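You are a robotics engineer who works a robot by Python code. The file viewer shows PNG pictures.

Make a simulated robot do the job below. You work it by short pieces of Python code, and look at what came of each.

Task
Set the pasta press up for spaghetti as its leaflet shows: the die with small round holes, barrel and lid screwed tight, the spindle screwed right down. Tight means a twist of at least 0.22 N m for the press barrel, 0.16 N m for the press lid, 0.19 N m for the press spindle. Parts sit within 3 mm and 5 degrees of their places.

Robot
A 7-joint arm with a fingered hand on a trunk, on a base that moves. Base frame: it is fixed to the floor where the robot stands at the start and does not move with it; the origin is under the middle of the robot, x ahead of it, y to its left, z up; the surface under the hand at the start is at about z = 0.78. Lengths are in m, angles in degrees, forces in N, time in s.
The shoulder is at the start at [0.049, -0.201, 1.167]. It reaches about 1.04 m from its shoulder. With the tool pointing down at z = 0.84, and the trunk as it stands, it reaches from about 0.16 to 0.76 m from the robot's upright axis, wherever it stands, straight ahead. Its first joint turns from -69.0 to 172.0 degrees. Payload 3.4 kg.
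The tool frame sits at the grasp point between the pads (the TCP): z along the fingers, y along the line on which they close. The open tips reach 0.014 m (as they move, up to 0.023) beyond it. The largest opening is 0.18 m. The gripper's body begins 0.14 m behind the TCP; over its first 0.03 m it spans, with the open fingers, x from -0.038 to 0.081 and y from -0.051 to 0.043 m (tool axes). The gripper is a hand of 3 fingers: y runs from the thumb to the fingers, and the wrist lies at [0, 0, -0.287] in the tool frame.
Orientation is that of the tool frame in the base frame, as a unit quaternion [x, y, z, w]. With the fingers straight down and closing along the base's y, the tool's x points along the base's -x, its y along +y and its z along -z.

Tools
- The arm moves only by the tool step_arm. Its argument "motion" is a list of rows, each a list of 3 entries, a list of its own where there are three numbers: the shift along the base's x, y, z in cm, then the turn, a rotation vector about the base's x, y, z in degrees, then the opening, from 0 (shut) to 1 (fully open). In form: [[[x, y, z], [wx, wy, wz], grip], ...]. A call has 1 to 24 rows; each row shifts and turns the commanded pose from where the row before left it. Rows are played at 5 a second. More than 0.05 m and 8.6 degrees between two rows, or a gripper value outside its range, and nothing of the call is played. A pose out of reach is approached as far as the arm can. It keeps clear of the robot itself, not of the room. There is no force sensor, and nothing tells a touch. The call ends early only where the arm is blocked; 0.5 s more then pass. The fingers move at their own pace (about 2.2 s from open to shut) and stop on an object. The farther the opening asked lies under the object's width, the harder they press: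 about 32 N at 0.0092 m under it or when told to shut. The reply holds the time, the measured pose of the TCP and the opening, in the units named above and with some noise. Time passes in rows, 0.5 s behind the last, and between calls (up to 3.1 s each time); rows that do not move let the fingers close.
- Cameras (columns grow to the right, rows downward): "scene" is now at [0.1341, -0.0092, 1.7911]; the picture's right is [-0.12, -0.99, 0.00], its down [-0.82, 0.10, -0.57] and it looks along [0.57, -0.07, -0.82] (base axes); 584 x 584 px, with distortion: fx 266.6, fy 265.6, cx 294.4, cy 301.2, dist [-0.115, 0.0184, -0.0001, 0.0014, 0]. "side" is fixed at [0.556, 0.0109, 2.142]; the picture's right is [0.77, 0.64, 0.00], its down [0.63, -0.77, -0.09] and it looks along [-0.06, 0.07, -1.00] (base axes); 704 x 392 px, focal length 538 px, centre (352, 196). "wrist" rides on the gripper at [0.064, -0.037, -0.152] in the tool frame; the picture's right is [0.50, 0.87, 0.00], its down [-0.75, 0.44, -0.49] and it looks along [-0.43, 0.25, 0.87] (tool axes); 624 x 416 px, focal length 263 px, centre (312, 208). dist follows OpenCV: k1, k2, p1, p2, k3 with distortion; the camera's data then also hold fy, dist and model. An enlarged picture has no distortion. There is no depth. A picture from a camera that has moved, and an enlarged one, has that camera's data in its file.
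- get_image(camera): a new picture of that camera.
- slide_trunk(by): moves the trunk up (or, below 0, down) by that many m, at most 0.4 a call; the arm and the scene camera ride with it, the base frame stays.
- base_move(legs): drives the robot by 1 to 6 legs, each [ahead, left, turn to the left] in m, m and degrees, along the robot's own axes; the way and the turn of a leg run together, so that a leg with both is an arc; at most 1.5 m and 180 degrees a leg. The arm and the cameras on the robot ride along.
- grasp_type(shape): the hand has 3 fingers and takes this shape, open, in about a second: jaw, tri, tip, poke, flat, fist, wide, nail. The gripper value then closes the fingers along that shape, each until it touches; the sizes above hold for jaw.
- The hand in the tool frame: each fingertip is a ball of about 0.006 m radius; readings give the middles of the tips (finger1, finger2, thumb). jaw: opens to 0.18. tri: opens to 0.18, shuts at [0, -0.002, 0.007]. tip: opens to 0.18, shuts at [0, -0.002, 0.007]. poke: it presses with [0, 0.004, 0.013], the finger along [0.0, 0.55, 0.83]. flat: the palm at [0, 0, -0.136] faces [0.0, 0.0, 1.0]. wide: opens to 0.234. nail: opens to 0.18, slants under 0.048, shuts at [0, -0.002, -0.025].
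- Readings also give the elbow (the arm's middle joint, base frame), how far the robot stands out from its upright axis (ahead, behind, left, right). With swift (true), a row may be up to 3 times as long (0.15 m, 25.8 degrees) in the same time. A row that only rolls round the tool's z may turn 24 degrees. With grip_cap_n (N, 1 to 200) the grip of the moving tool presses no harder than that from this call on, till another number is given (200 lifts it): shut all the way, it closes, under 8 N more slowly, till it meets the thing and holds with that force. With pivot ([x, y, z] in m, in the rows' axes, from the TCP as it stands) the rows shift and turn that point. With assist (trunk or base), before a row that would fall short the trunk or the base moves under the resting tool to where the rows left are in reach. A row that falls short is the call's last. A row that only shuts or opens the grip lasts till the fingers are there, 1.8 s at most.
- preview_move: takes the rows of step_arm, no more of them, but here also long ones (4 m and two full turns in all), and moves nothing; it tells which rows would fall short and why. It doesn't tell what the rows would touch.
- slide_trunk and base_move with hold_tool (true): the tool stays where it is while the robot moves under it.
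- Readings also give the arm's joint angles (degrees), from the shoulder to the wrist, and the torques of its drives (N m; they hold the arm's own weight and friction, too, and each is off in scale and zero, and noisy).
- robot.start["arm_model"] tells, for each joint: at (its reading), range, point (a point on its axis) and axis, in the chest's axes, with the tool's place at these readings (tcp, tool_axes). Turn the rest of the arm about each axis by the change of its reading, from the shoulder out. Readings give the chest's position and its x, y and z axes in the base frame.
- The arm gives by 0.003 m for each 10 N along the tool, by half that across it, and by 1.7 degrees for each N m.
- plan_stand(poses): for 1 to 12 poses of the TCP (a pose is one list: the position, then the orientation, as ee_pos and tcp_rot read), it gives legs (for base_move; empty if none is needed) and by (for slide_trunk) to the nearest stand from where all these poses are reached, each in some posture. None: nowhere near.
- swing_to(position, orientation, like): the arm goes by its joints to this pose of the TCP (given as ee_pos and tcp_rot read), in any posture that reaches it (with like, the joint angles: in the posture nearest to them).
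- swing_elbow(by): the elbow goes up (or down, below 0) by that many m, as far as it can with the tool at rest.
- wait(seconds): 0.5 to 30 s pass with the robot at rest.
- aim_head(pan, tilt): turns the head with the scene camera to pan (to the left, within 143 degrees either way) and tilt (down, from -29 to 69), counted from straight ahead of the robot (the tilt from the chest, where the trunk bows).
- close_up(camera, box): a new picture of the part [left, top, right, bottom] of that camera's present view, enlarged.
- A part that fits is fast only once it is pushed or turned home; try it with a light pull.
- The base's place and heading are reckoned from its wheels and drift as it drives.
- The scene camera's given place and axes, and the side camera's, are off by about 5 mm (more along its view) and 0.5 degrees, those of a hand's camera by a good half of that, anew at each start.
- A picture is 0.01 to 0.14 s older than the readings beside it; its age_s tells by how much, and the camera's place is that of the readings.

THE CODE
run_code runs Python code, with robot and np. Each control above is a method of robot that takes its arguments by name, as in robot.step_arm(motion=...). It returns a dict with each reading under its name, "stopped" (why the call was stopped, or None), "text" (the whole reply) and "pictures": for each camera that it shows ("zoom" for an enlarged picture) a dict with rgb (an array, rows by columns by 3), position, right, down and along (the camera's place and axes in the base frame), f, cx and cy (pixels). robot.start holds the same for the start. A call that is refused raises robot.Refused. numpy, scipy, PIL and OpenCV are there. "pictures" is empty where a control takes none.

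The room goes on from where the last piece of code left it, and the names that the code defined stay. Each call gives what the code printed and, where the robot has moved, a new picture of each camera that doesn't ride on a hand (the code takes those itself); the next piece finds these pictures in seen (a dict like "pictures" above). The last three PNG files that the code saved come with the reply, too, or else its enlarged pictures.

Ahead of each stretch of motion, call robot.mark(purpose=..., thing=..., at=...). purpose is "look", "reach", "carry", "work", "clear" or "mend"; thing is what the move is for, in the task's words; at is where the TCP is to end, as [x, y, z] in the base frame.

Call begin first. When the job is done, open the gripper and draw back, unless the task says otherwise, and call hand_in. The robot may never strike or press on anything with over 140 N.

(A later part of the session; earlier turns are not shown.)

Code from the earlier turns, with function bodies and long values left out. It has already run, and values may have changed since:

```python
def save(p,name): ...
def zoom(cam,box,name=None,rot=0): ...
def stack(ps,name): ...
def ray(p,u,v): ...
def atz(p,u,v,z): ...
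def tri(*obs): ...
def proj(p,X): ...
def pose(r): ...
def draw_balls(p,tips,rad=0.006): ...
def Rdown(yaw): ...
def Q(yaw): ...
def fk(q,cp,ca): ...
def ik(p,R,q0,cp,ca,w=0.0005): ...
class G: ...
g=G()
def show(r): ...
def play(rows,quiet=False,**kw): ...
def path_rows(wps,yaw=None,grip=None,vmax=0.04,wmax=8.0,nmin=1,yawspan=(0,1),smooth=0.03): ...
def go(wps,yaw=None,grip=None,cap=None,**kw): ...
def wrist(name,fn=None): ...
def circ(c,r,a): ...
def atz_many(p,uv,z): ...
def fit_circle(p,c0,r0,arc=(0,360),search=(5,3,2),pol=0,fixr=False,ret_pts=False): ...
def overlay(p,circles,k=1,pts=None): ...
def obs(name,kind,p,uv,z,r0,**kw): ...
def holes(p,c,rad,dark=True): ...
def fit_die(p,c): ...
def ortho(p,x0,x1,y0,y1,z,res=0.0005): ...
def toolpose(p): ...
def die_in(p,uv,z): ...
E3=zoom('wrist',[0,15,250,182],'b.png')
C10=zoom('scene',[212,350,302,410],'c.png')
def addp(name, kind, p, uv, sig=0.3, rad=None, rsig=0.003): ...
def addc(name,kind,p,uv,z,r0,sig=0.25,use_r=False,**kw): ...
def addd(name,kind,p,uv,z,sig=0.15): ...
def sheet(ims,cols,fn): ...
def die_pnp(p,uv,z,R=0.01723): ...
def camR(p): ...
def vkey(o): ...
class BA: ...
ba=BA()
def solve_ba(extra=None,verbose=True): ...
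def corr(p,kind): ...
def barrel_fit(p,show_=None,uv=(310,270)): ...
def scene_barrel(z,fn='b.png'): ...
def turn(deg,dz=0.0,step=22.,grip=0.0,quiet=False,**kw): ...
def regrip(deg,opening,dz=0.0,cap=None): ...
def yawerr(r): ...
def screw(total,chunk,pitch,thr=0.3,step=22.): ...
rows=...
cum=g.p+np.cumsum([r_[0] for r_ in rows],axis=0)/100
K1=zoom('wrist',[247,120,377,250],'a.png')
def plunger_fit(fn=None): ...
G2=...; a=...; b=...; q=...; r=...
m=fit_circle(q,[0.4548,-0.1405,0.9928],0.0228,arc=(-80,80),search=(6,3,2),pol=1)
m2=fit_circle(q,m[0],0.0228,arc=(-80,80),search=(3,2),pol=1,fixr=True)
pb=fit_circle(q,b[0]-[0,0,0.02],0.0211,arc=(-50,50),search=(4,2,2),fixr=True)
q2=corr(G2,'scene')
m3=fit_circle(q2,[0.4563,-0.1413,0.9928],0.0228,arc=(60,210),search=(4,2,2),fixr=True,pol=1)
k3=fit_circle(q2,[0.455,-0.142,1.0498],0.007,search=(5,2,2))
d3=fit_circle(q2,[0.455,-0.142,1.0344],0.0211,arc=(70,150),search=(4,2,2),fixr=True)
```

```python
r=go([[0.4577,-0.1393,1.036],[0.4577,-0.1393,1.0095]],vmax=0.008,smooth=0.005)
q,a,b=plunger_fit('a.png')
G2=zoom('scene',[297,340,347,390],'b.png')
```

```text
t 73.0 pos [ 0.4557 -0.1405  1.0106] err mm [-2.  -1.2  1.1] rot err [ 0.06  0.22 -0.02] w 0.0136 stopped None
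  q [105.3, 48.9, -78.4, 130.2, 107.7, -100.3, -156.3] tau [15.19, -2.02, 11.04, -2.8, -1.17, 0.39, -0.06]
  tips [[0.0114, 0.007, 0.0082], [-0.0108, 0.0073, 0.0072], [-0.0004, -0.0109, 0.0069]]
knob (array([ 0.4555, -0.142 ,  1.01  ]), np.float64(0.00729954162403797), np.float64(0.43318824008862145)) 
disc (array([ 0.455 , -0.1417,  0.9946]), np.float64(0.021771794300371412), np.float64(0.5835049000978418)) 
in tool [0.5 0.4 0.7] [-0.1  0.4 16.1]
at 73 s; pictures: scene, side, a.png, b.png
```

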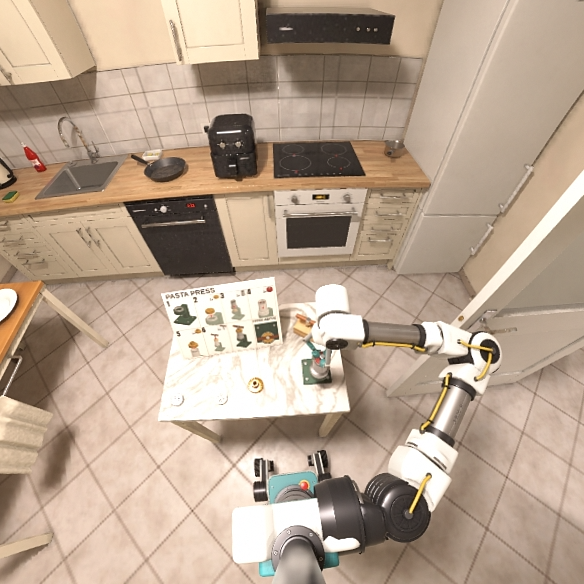

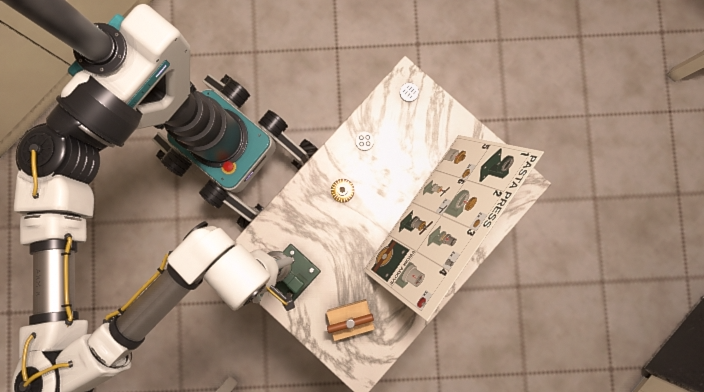

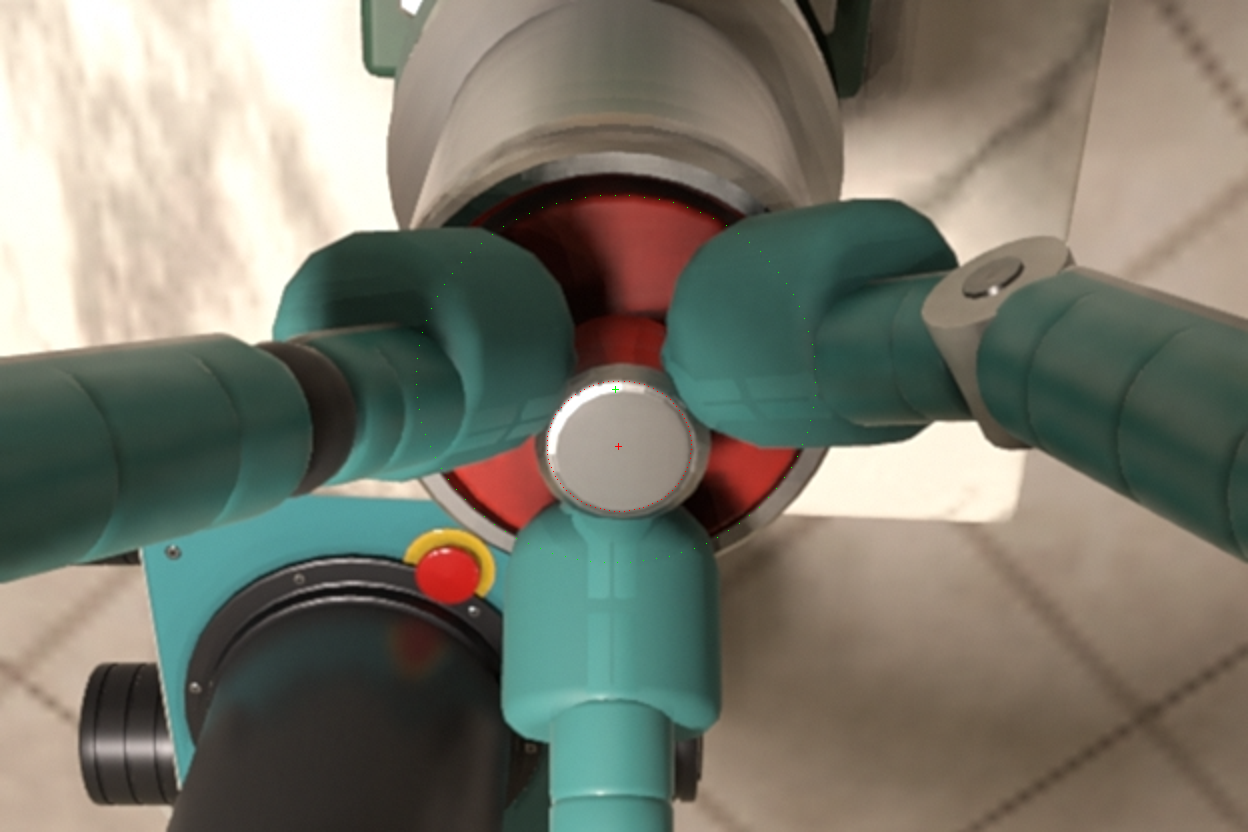

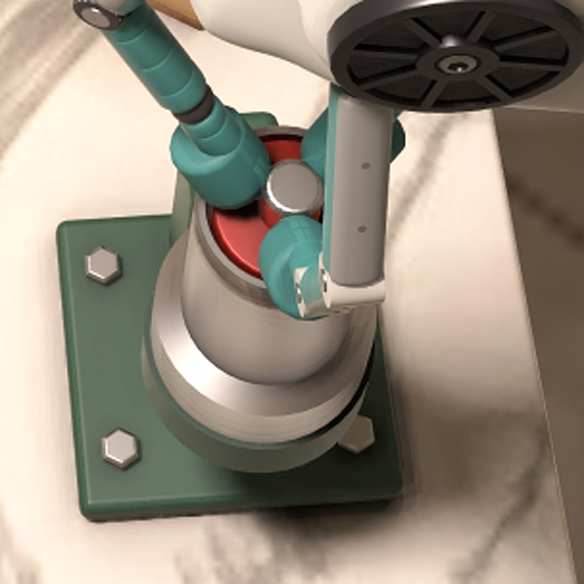

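```python
robot.mark(purpose='clear',thing='plunger',at=[0.4577,-0.136,1.04])
r=play([[[0,0,0],[0,0,0],0.2],[[0,0,0.6],[0,0,2],0.44],[[0,0.1,1.4],[0,0,3],0.44],[[0,0.2,1.0],[0,0,3],0.44]])
K2=zoom('wrist',[247,90,377,220],'a.png')
G2=zoom('scene',[297,340,347,390],'b.png')
```

```text
t 75.3 pos [ 0.4565 -0.1385  1.0403] err mm [-1.2 -2.2  0.8] rot err [0.13 0.09 0.21] w 0.0792 stopped None
  q [107.0, 47.6, -75.4, 128.1, 111.1, -102.9, -164.3] tau [15.74, -3.8, 11.06, -3.83, -0.96, 0.22, -0.17]
  tips [[0.0403, 0.0228, 0.0068], [-0.0402, 0.0225, 0.0083], [0.0003, -0.0461, 0.0069]]
at 75 s; pictures: scene, side, a.png, b.png
```

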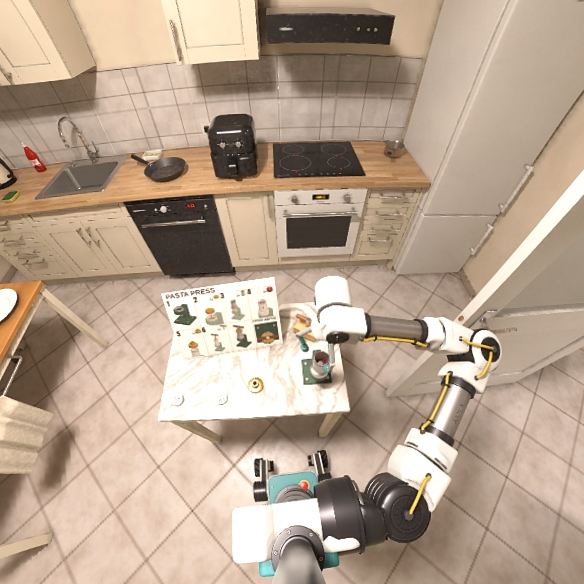

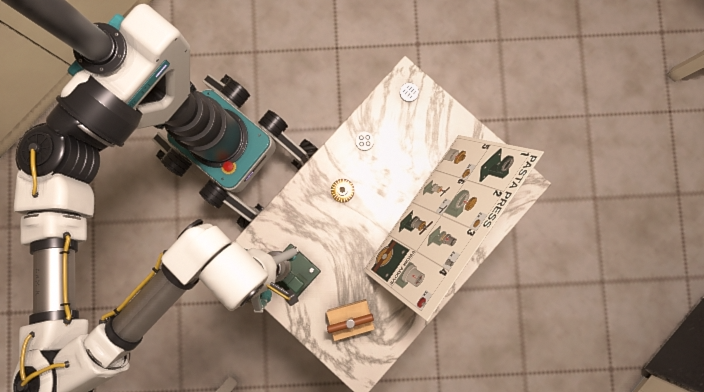

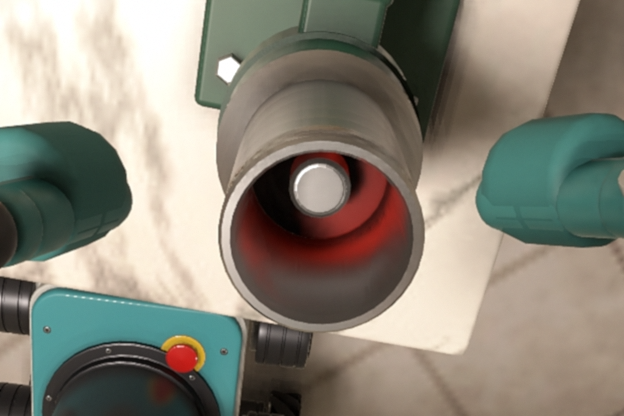

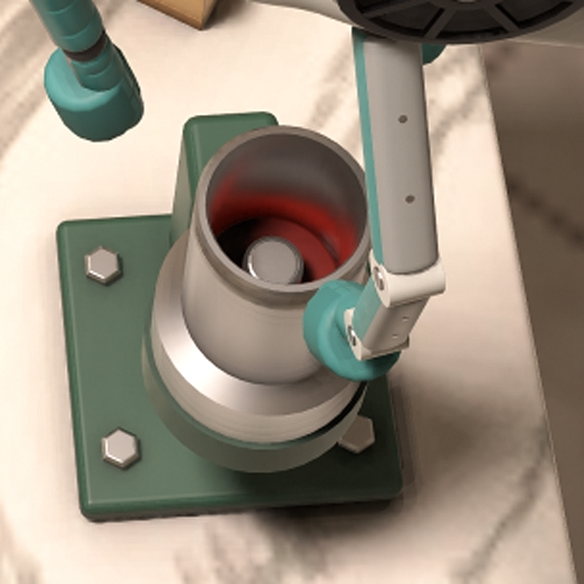

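```python
q=corr(K2,'wrist');q2=corr(G2,'scene')
m=fit_circle(q,atz(q,321,233,0.9938),0.0228,search=(4,3,2),pol=1);print('mouth',m,q['position']+(m[0]-q['position'])*0.0228/m[1])
m3=fit_circle(q2,[0.4566,-0.1417,0.9938],0.0228,search=(3,2,2),pol=1);print('mouth',m3)
print('mouth tri',tri((q,*proj(q,m[0])[0]),(q2,*proj(q2,m3[0])[0])))
print('knob tri',tri((q,319,187),(q2,272.5,262)))
L=ba.P['lidb'];q3=corr(E3,'wrist')
im=overlay(q3,[(np.r_[L[:2],z],r) for z,r in [(0.7838,0.0295),(0.798,0.0295),(0.803,0.014),(0.8183,0.014)]],4).crop((750,780,1500,1400));im.save('a.png')
q4=corr(C10,'scene');overlay(q4,[(np.r_[L[:2],z],r) for z,r in [(0.7838,0.0295),(0.798,0.0295),(0.803,0.014),(0.8183,0.014)]],5).crop((1100,1300,1800,2000)).save('b.png')
S12=zoom('side',[300,160,417,225]);print(fit_circle(corr(S12,'side'),L,0.0078,search=(4,2,2)))
```

```text
mouth (array([ 0.4548, -0.1414,  0.9938]), np.float64(0.022894601460018586), np.float64(0.23168962419779668)) [ 0.4551 -0.1413  0.9946]
mouth (array([ 0.4564, -0.1417,  0.9938]), np.float64(0.02280364377121929), np.float64(0.27184930225776693))
mouth tri (array([ 0.4555, -0.1413,  0.9959]), [6.664364874069653e-05, 6.664364874068951e-05])
knob tri (array([ 0.4562, -0.141 ,  0.9537]), [2.199314439278174e-05, 2.1993144392754573e-05])
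(array([0.4559, 0.0977, 0.8183]), np.float64(0.007820654530865029), np.float64(0.24608308404445953))
at 75 s; pictures: a.png, b.png
```

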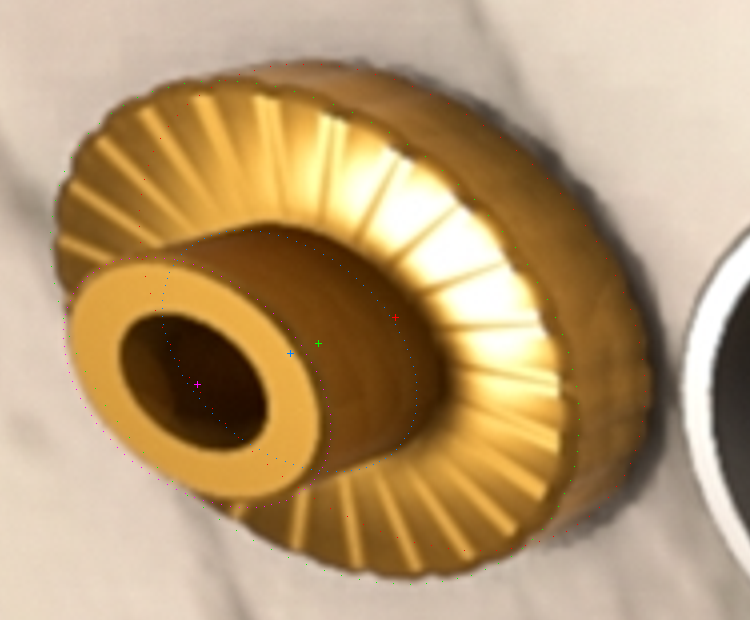

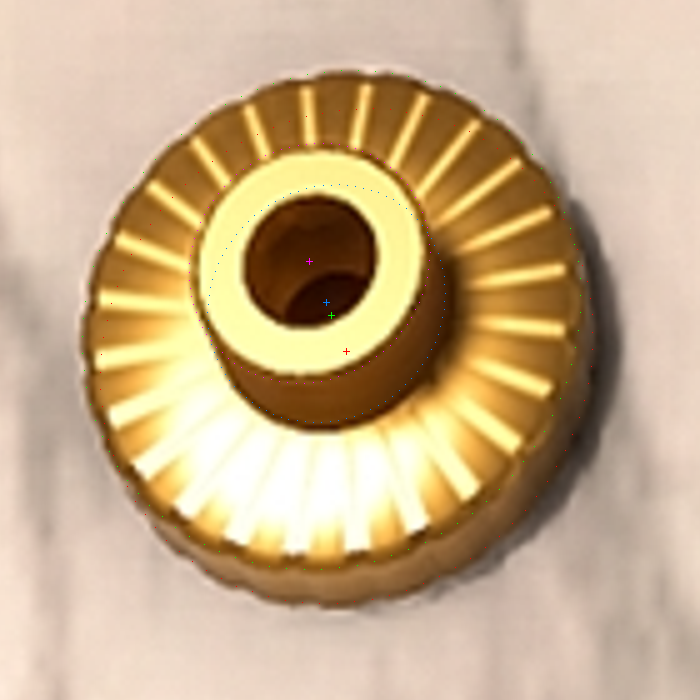

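```python
robot.mark(purpose='reach',thing='press lid',at=[0.4571,0.0986,0.7992])
r=go([[0.4575,-0.03,1.04],[0.4571,0.0986,0.91],[0.4571,0.0986,0.7992]],grip=0.44,vmax=0.036,smooth=0.05)
def lid_fit(fn=None,zb=0.0183):
    p=zoom('wrist',[237,115,387,265]);q=corr(p,'wrist');Pt,Rt=toolpose(p);o=q['position']
    c0=Pt+Rt@np.array([0.001,0,-zb])
    a=fit_circle(q,c0,0.0078,search=(12,4,2),pol=1);b=fit_circle(q,a[0],0.0136,search=(4,2,2))
    top=o+(a[0]-o)*0.00782/a[1]
    c=fit_circle(q,top-[0,0,0.0203],0.0295,arc=[(g.yaw+210+x,g.yaw+210+y) for x,y in [(-35,35),(85,155),(205,275)]],search=(5,3,2))
    print('hole',a,top,'\nboss',b,'\nrim',c,'\nin tool',(Rt.T@(top-Pt)*1000).round(1),(Rt.T@(c[0]-Pt)*1000).round(1))
    if fn: overlay(q,[a[:2],b[:2],c[:2]],2).save(fn)
    return q,top,c[0]
_=lid_fit('a.png')
```

```text
t 78.4 pos [0.4568 0.0972 0.8001] err mm [-0.3 -1.4  0.9] rot err [0.25 0.07 0.21] w 0.0792 stopped None
  q [89.8, 14.5, -97.7, 114.9, 81.2, -84.0, -146.9] tau [18.76, -2.15, 11.4, 0.33, -1.16, 0.35, -0.01]
  tips [[0.0403, 0.0228, 0.0068], [-0.0402, 0.0225, 0.0083], [0.0003, -0.0461, 0.0069]]
hole (array([0.457 , 0.0984, 0.8168]), np.float64(0.007889962817840872), np.float64(0.2696485721749653)) [0.4577 0.0985 0.818 ] 
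boss (array([0.4575, 0.0985, 0.8168]), np.float64(0.013858253822374135), np.float64(0.25298486938932585)) 
rim (array([0.4581, 0.0985, 0.7977]), np.float64(0.02917734767479606), np.float64(0.5763925668808151)) 
in tool [  1.5  -1.8 -19.5] [ 2.  -1.9  0.8]
at 78 s; pictures: scene, side, a.png
```

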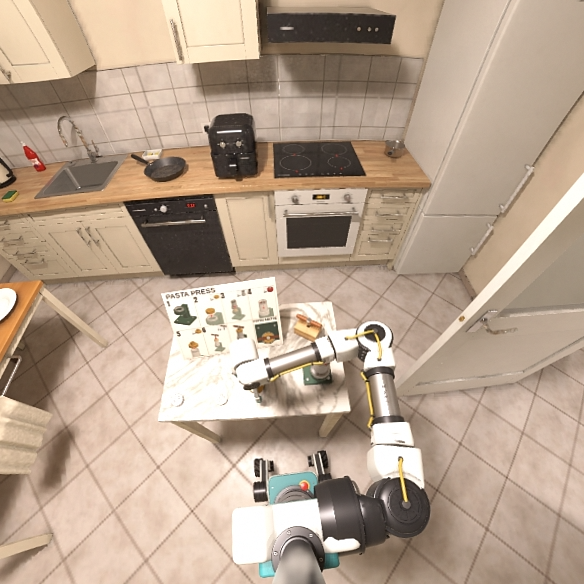

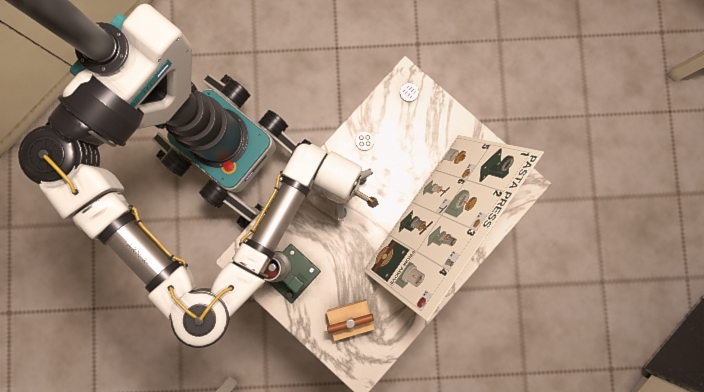

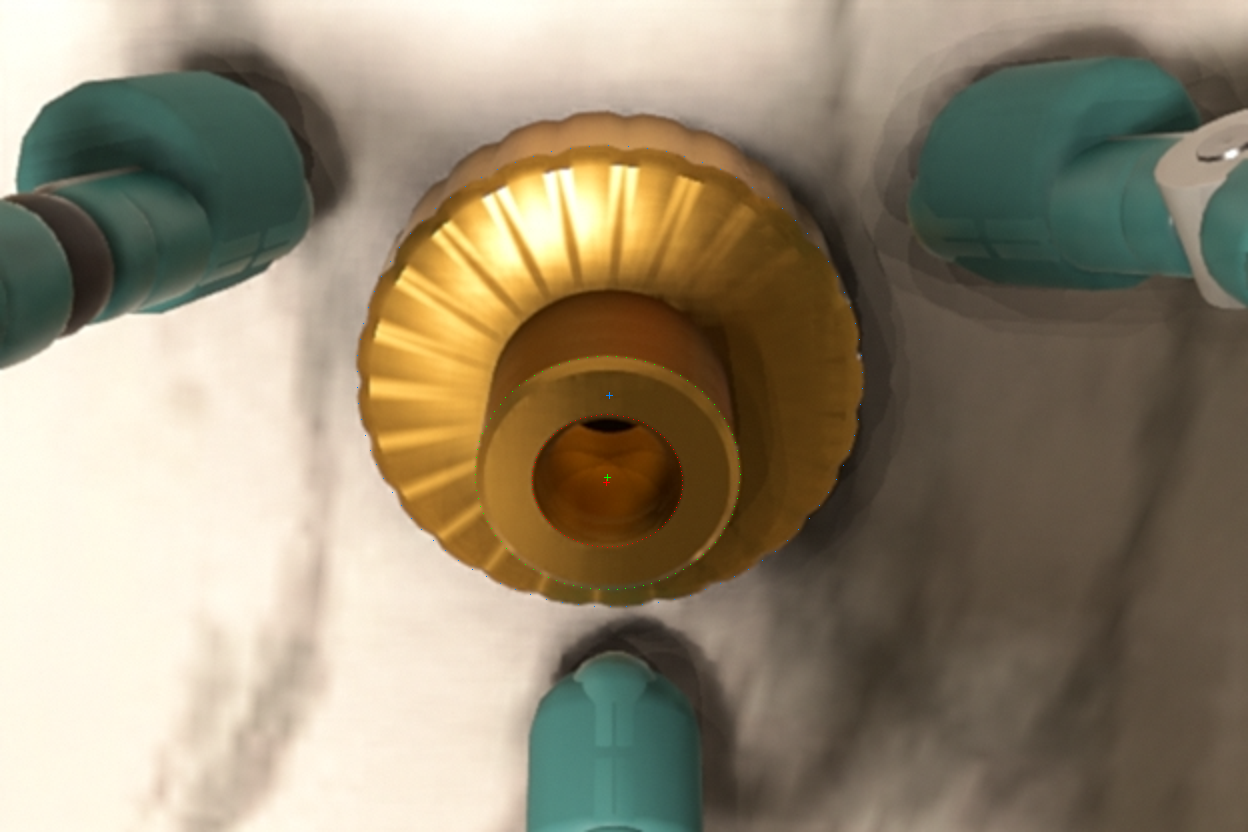

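```python
r=play([[[0.04,0.08,0],[0,0,0],0.0]],grip_cap_n=14)
_=lid_fit()
if 0.052<r['width']<0.061:
    robot.mark(purpose='carry',thing='press lid',at=[0.457,-0.1395,1.008])
    r=go([[0.4575,0.095,0.92],[0.457,-0.02,1.04],[0.4567,-0.1393,1.032]],smooth=0.06,vmax=0.036)
    q,top,rim=lid_fit('a.png')
    G2=zoom('scene',[297,340,347,390],'b.png')
```

```text
t 80.1 pos [0.4564 0.0976 0.7996] err mm [-1.1 -1.8  0.4] rot err [0.13 0.09 0.1 ] w 0.054 stopped None
  q [89.7, 14.4, -97.7, 114.9, 81.2, -84.0, -146.8] tau [19.23, -1.81, 12.37, 0.28, -1.33, 0.16, -0.13]
  tips [[0.0283, 0.0167, 0.0075], [-0.0283, 0.0156, 0.0062], [0.0001, -0.032, 0.0055]]
hole (array([0.4565, 0.098 , 0.8164]), np.float64(0.007935380177312528), np.float64(0.2550997003790128)) [0.4576 0.0982 0.8183] 
boss (array([0.457 , 0.0981, 0.8164]), np.float64(0.013925873528996784), np.float64(0.25088390232714297)) 
rim (array([0.4579, 0.0982, 0.798 ]), np.float64(0.029177040370430563), np.float64(0.4630884731052036)) 
in tool [  2.   -1.3 -20.3] [ 2.4 -1.4  0. ]
t 83.4 pos [ 0.4557 -0.1408  1.0325] err mm [-1.  -1.5  0.5] rot err [0.02 0.11 0.21] w 0.0538 stopped None
  q [106.5, 48.3, -76.1, 129.0, 110.3, -102.5, -164.4] tau [16.54, -2.83, 11.28, -3.63, -1.26, 0.15, -0.08]
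  tips [[0.0283, 0.0167, 0.0075], [-0.0283, 0.0156, 0.0062], [0.0001, -0.032, 0.0055]]
hole (array([ 0.4562, -0.1424,  1.0501]), np.float64(0.007921804785164186), np.float64(0.2478941848047136)) [ 0.4571 -0.1423  1.0518] 
boss (array([ 0.4569, -0.1424,  1.0501]), np.float64(0.013733701766681622), np.float64(0.3564748646276701)) 
rim (array([ 0.4575, -0.142 ,  1.0315]), np.float64(0.029153874687571912), np.float64(0.48219785723372244)) 
in tool [  2.   -1.1 -20. ] [ 2.3 -1.5  0.3]
at 83 s; pictures: scene, side, a.png, b.png
```

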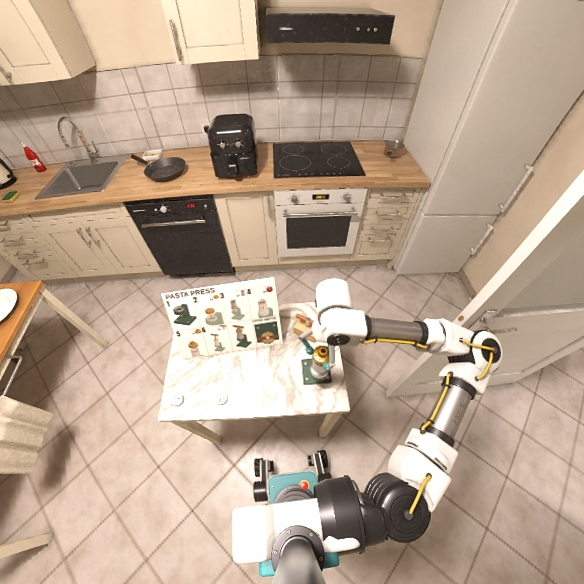

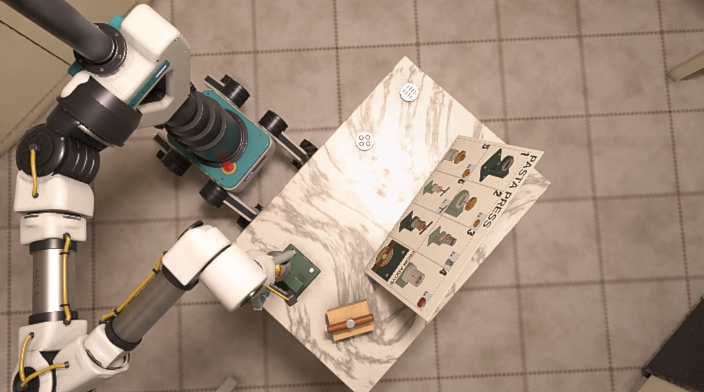

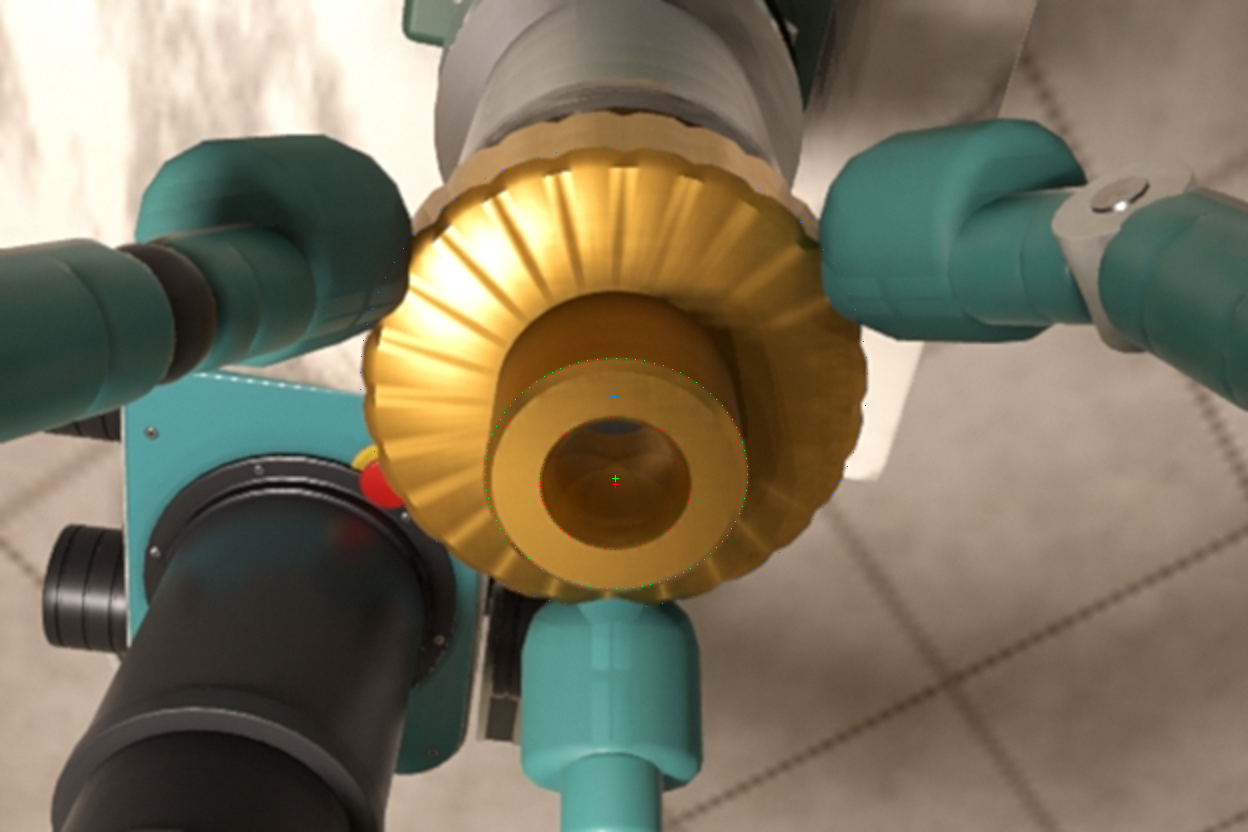

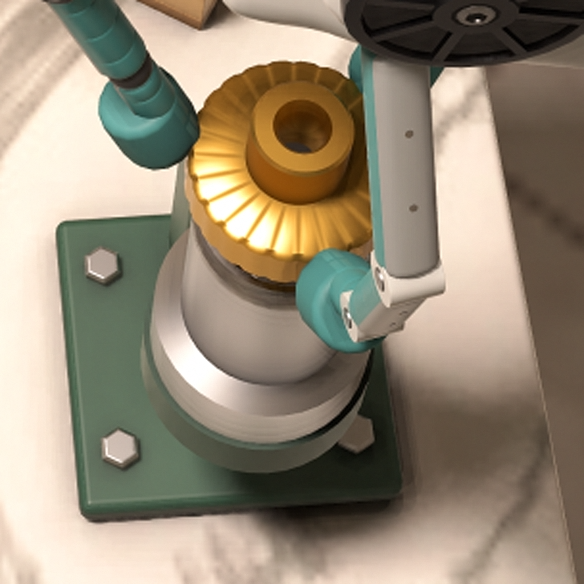

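```python
q2=corr(G2,'scene')
h=fit_circle(q2,atz(q2,302.5,125,1.0518),0.0078,search=(4,2,2));print('hole scene',h)
cl=fit_circle(q2,[0.4564,-0.1415,0.9178],0.0338,arc=(90,220),search=(4,2,2),fixr=True);print('collar scene',cl)
print('tri',tri((q,*proj(q,top)[0]),(q2,*proj(q2,h[0])[0])))
pw=corr(zoom('wrist',[237,75,387,225]),'wrist')
cw=fit_circle(pw,[0.4555,-0.1413,0.9178],0.0338,arc=[(-100,110)],search=(5,2,2),fixr=True);print('collar wrist',cw)
pk=corr(K2,'wrist');ck=fit_circle(pk,[0.4555,-0.1413,0.9178],0.0338,arc=[(-100,110)],search=(5,2,2),fixr=True);print('collar wrist earlier',ck)
overlay(pw,[cw[:2]],2).save('a.png');overlay(q2,[h[:2],cl[:2]],2).save('b.png')
```

```text
hole scene (array([ 0.4553, -0.1414,  1.0518]), np.float64(0.007886894346886325), np.float64(0.25046709138985))
collar scene (array([ 0.4562, -0.1414,  0.9178]), 0.0338, np.float64(0.1786984975013779))
tri (array([ 0.4561, -0.1421,  1.0498]), [0.0003257974658458602, 0.0003257974658458758])
collar wrist (array([ 0.4563, -0.1427,  0.9178]), 0.0338, np.float64(0.2290884939526279))
collar wrist earlier (array([ 0.4548, -0.1416,  0.9178]), 0.0338, np.float64(0.3383584721284516))
at 83 s; pictures: a.png, b.png
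```

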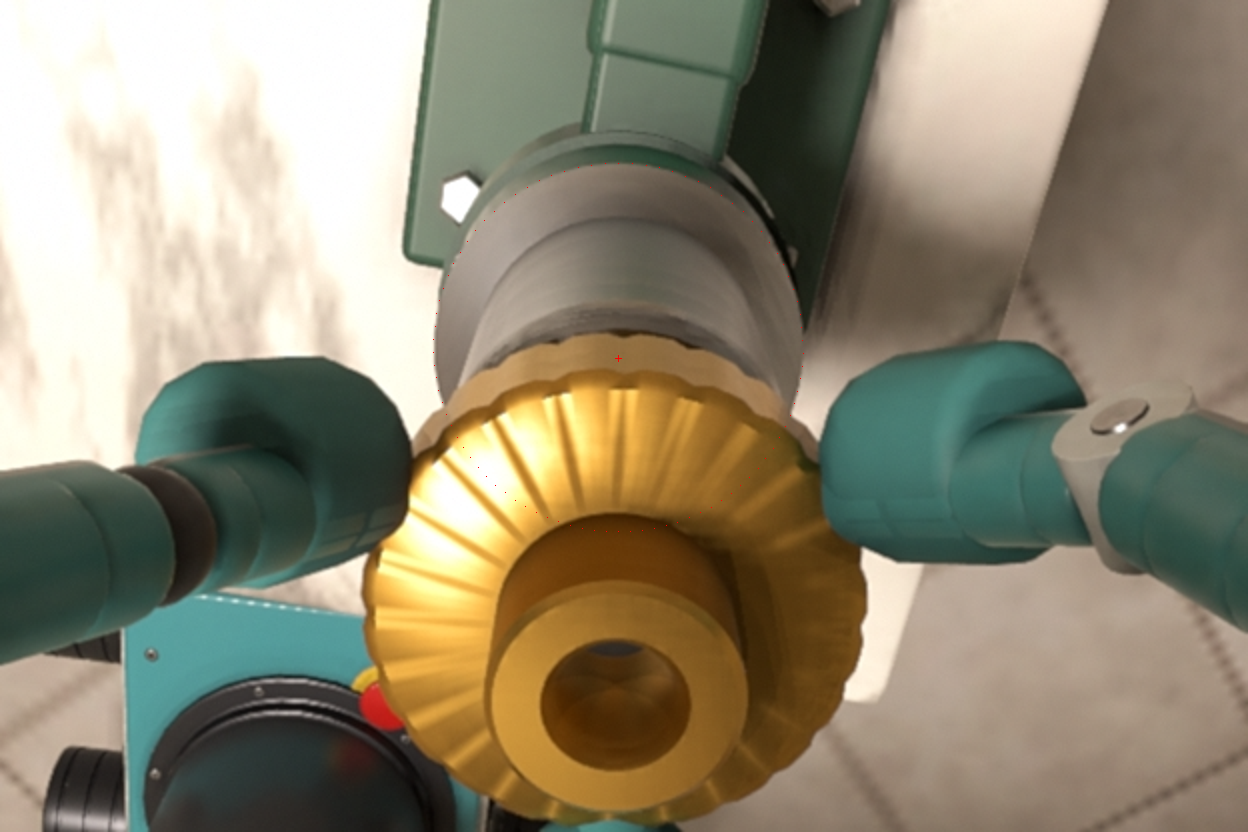

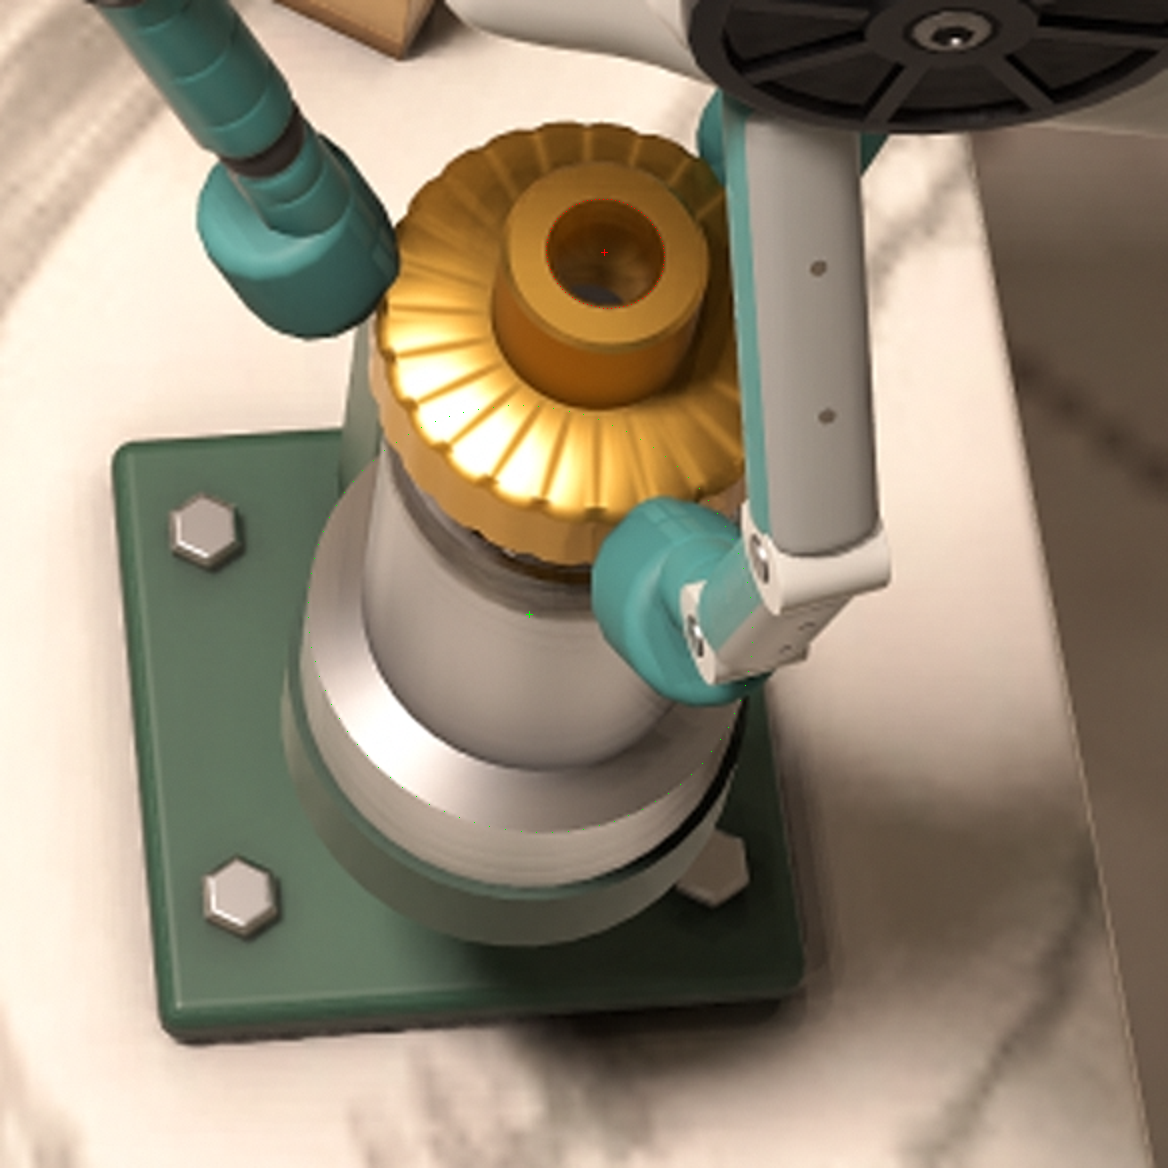

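```python
r=go([[0.4566,-0.1395,1.0075]],vmax=0.007)
q,top,rim=lid_fit('a.png')
G2=zoom('scene',[297,340,347,390],'b.png')
```

```text
t 84.7 pos [ 0.4563 -0.1411  1.0085] err mm [-0.3 -1.6  1. ] rot err [0.04 0.22 0.1 ] w 0.0539 stopped None
  q [104.0, 48.8, -77.2, 130.3, 107.3, -101.1, -164.4] tau [14.55, -2.6, 10.6, -3.02, -1.28, 0.39, -0.05]
  tips [[0.0283, 0.0167, 0.0075], [-0.0283, 0.0156, 0.0062], [0.0001, -0.032, 0.0055]]
hole (array([ 0.4572, -0.1421,  1.027 ]), np.float64(0.007932138719126874), np.float64(0.12524151405900108)) [ 0.4583 -0.1419  1.0289] 
boss (array([ 0.458 , -0.1421,  1.027 ]), np.float64(0.013732632465813778), np.float64(0.47683863794937165)) 
rim (array([ 0.4587, -0.1418,  1.0086]), np.float64(0.029155513305380517), np.float64(0.4774145718435363)) 
in tool [  1.9  -1.1 -20.2] [ 2.3 -1.4  0.1]
at 85 s; pictures: scene, side, a.png, b.png
```

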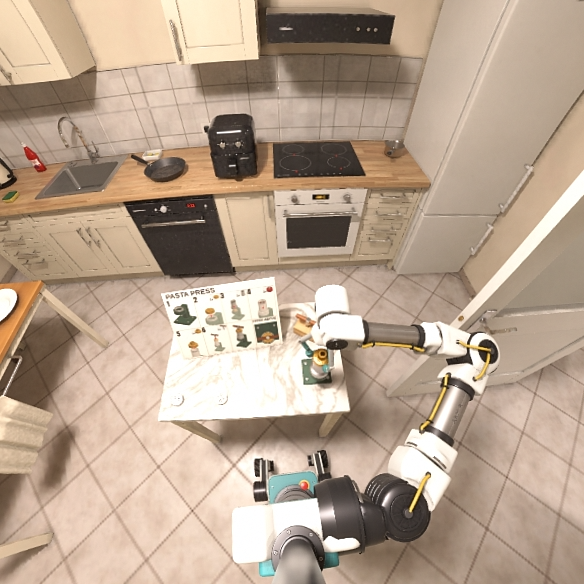

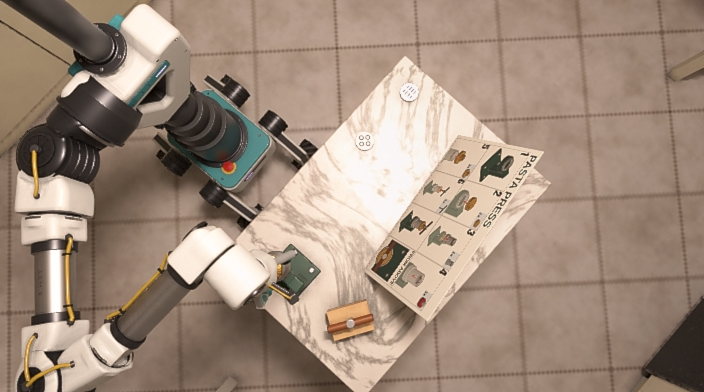

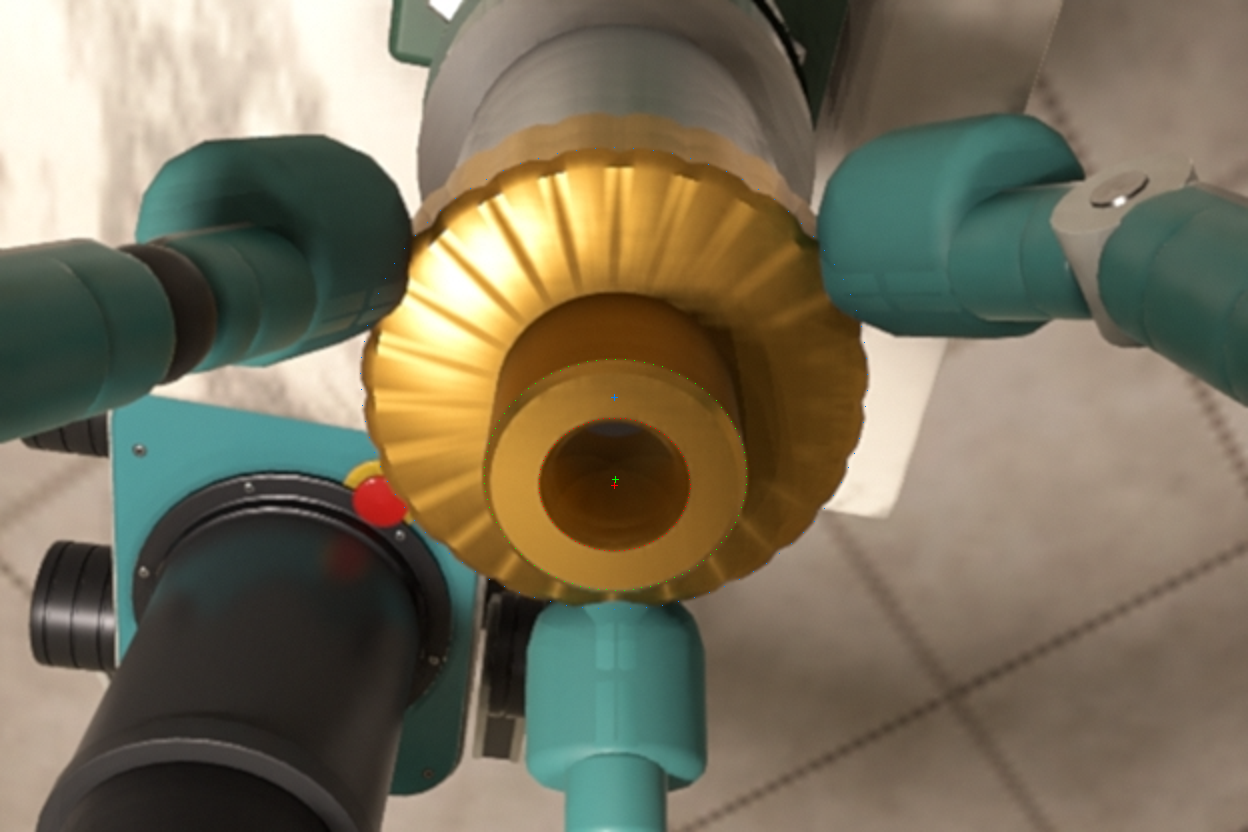

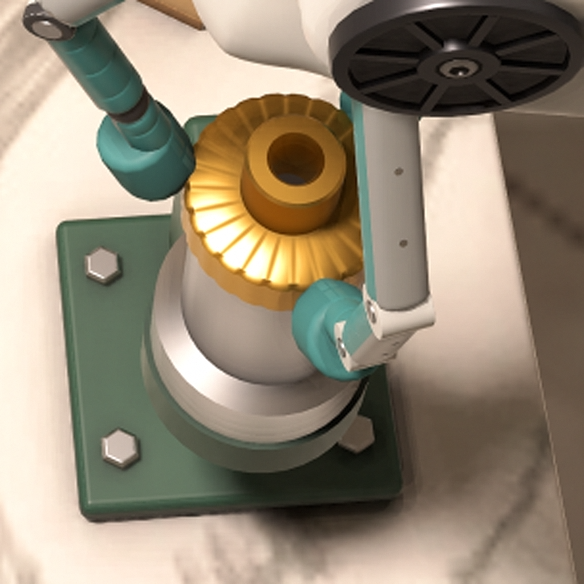

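```python
robot.mark(purpose='work',thing='press lid',at=[0.4566,-0.1395,0.998])
r=play([[[0,0,-0.22],[0,0,0],0.0],[[0,0,0],[0,0,-10],0.0]]+[[[0,0,-0.012],[0,0,-22],0.0]]*7)
q,top,rim=lid_fit()
if r['joint torques'][6]<0.15: r=screw(164,82,0.0035,thr=0.25)
q,top,rim=lid_fit('a.png')
G2=zoom('scene',[297,340,347,390],'b.png');q2=corr(G2,'scene')
def lid_height(q2,z=1.025):
    h=fit_circle(q2,[0.4565,-0.1417,z],0.0078,search=(8,3,2));o,d=ray(q2,*proj(q2,h[0])[0])
    t=(np.array([0.4565,-0.1417])-o[:2])@d[:2]/(d[:2]@d[:2]);print('lid hole on axis',o+d*t,'r',round(h[1]*1000,2),'res',round(h[2],2))
lid_height(q2)
```

```text
t 87.0 pos [ 0.4568 -0.1407  1.0072] err mm [ 0.2 -1.2  2.7] rot err [ 0.1  -0.35  0.04] w 0.0545 stopped None
  q [116.2, 49.3, -91.0, 130.7, 109.6, -92.6, -2.3] tau [13.59, -4.39, 9.5, -2.67, -0.44, 0.62, -0.16]
  tips [[0.028, 0.0163, 0.0078], [-0.0283, 0.0156, 0.0062], [0.0001, -0.0331, 0.0056]]
hole (array([ 0.455 , -0.1412,  1.0246]), np.float64(0.007936973350941776), np.float64(0.2481166788385598)) [ 0.454  -0.1416  1.0266] 
boss (array([ 0.455 , -0.1411,  1.0246]), np.float64(0.013118997083933121), np.float64(0.2511646497563975)) 
rim (array([ 0.4535, -0.1417,  1.0063]), np.float64(0.029249183237684693), np.float64(0.4445488665861872)) 
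in tool [  1.2  -1.4 -20.3] [ 1.8 -1.6  0. ]
82 z 1.0067 err [-0.2 -0.4  3. ] lag -0.06 tau [12.95, -5.96, 9.18, -3.44, -0.49, 0.69, -0.08] q7 78.3 w 0.0544
164 z 1.0056 err [ 0.2 -2.3  2.7] lag -0.36 tau [13.37, -6.18, 9.12, -3.78, -0.89, 0.62, -0.1] q7 158.6 w 0.0546
hole (array([ 0.4555, -0.1402,  1.0243]), np.float64(0.007978596998285044), np.float64(0.25763998936967025)) [ 0.4567 -0.1393  1.027 ] 
boss (array([ 0.4559, -0.1399,  1.0243]), np.float64(0.014020096731251219), np.float64(0.25737769629101076)) 
rim (array([ 0.457 , -0.1392,  1.0067]), np.float64(0.029048024454737413), np.float64(0.8268238225459726)) 
in tool [  1.6  -1.1 -21. ] [ 2.  -1.1 -0.7]
lid hole on axis [ 0.4565 -0.1417  1.0247] r 7.91 res 0.23
at 90 s; pictures: scene, side, a.png, b.png
```

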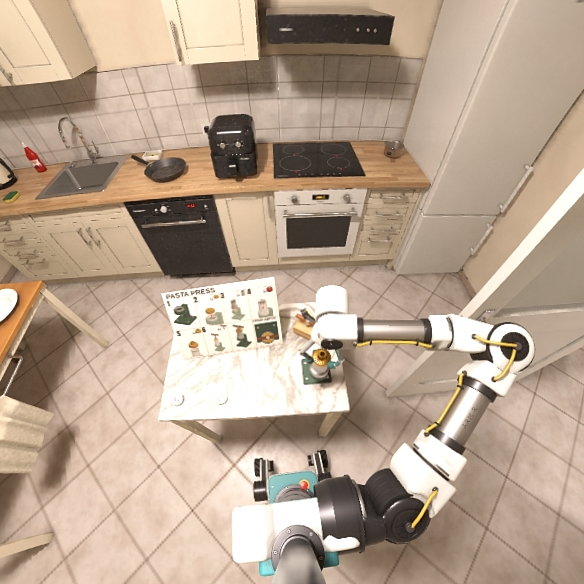

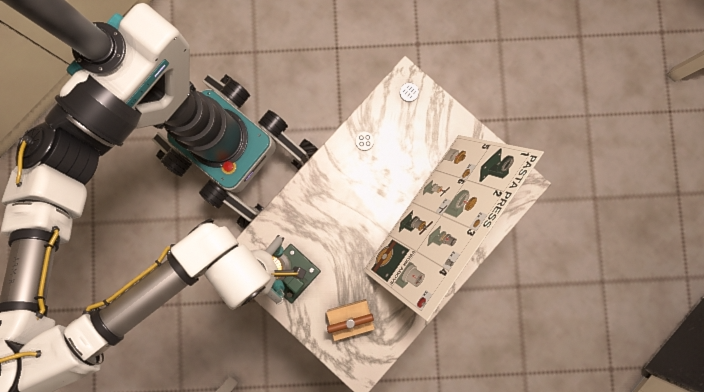

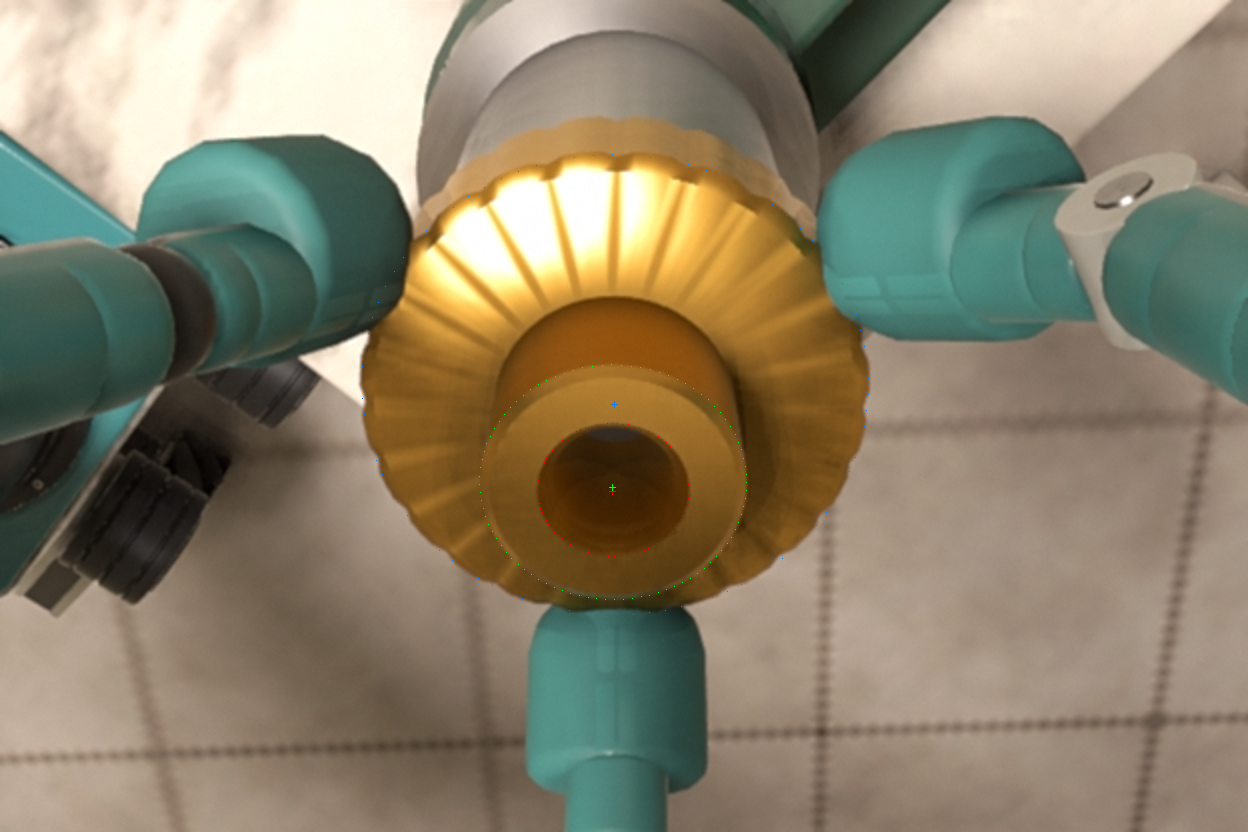

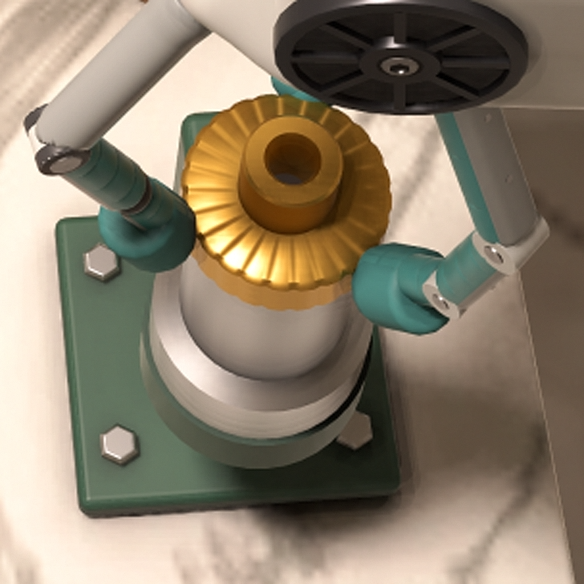

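```python
r=regrip(328,0.41,dz=0.0012)
r=screw(328,82,0.0035,thr=0.2)
print(r['fingertips'])
q,top,rim=lid_fit('a.png')
G2=zoom('scene',[297,340,347,390],'b.png');q2=corr(G2,'scene');lid_height(q2,1.022)
```

```text
t 94.7 pos [ 0.4569 -0.1411  1.0035] err mm [ 0.3 -1.6 -0.6] rot err [0.16 0.2  0.1 ] w 0.0537 stopped None
  q [104.0, 49.0, -77.6, 130.6, 107.0, -100.6, -164.3] tau [15.42, -2.15, 11.07, -3.19, -1.17, -0.19, -0.17]
  tips [[0.0288, 0.017, 0.007], [-0.0286, 0.0155, 0.0068], [0.0001, -0.0309, 0.0076]]
82 z 1.004 err [ 0.6 -1.   0.7] lag 0.03 tau [15.86, -3.3, 10.95, -2.54, -0.51, 0.41, -0.06] q7 -83.3 w 0.0538
164 z 1.0017 err [-0.9 -2.3 -0.8] lag 0.04 tau [14.91, -5.49, 10.79, -3.78, -0.47, 1.04, -0.03] q7 -2.2 w 0.0539
246 z 1.002 err [-0.1 -1.5  0.3] lag -0.06 tau [15.21, -4.8, 11.73, -4.38, -1.14, 1.05, -0.04] q7 78.5 w 0.054
328 z 1.0011 err [-1.8 -0.4  0.2] lag 0.21 tau [15.15, -4.72, 10.55, -3.93, -1.43, 0.38, -0.07] q7 158.4 w 0.0542
[[0.0295, 0.0164, 0.0057], [-0.0275, 0.016, 0.0063], [0.0003, -0.0324, 0.0072]]
hole (array([ 0.454 , -0.1428,  1.0184]), np.float64(0.008094679900008188), np.float64(0.25408557367859363)) [ 0.456  -0.1411  1.023 ] 
boss (array([ 0.4538, -0.1429,  1.0184]), np.float64(0.013486248758249261), np.float64(0.39029280627101376)) 
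rim (array([ 0.4562, -0.141 ,  1.0027]), np.float64(0.029080221139673044), np.float64(0.5382228735629356)) 
in tool [  1.9  -0.7 -22.9] [ 2.2 -0.7 -2.6]
lid hole on axis [ 0.4565 -0.1417  1.0219] r 7.92 res 0.25
at 100 s; pictures: scene, side, a.png, b.png
```

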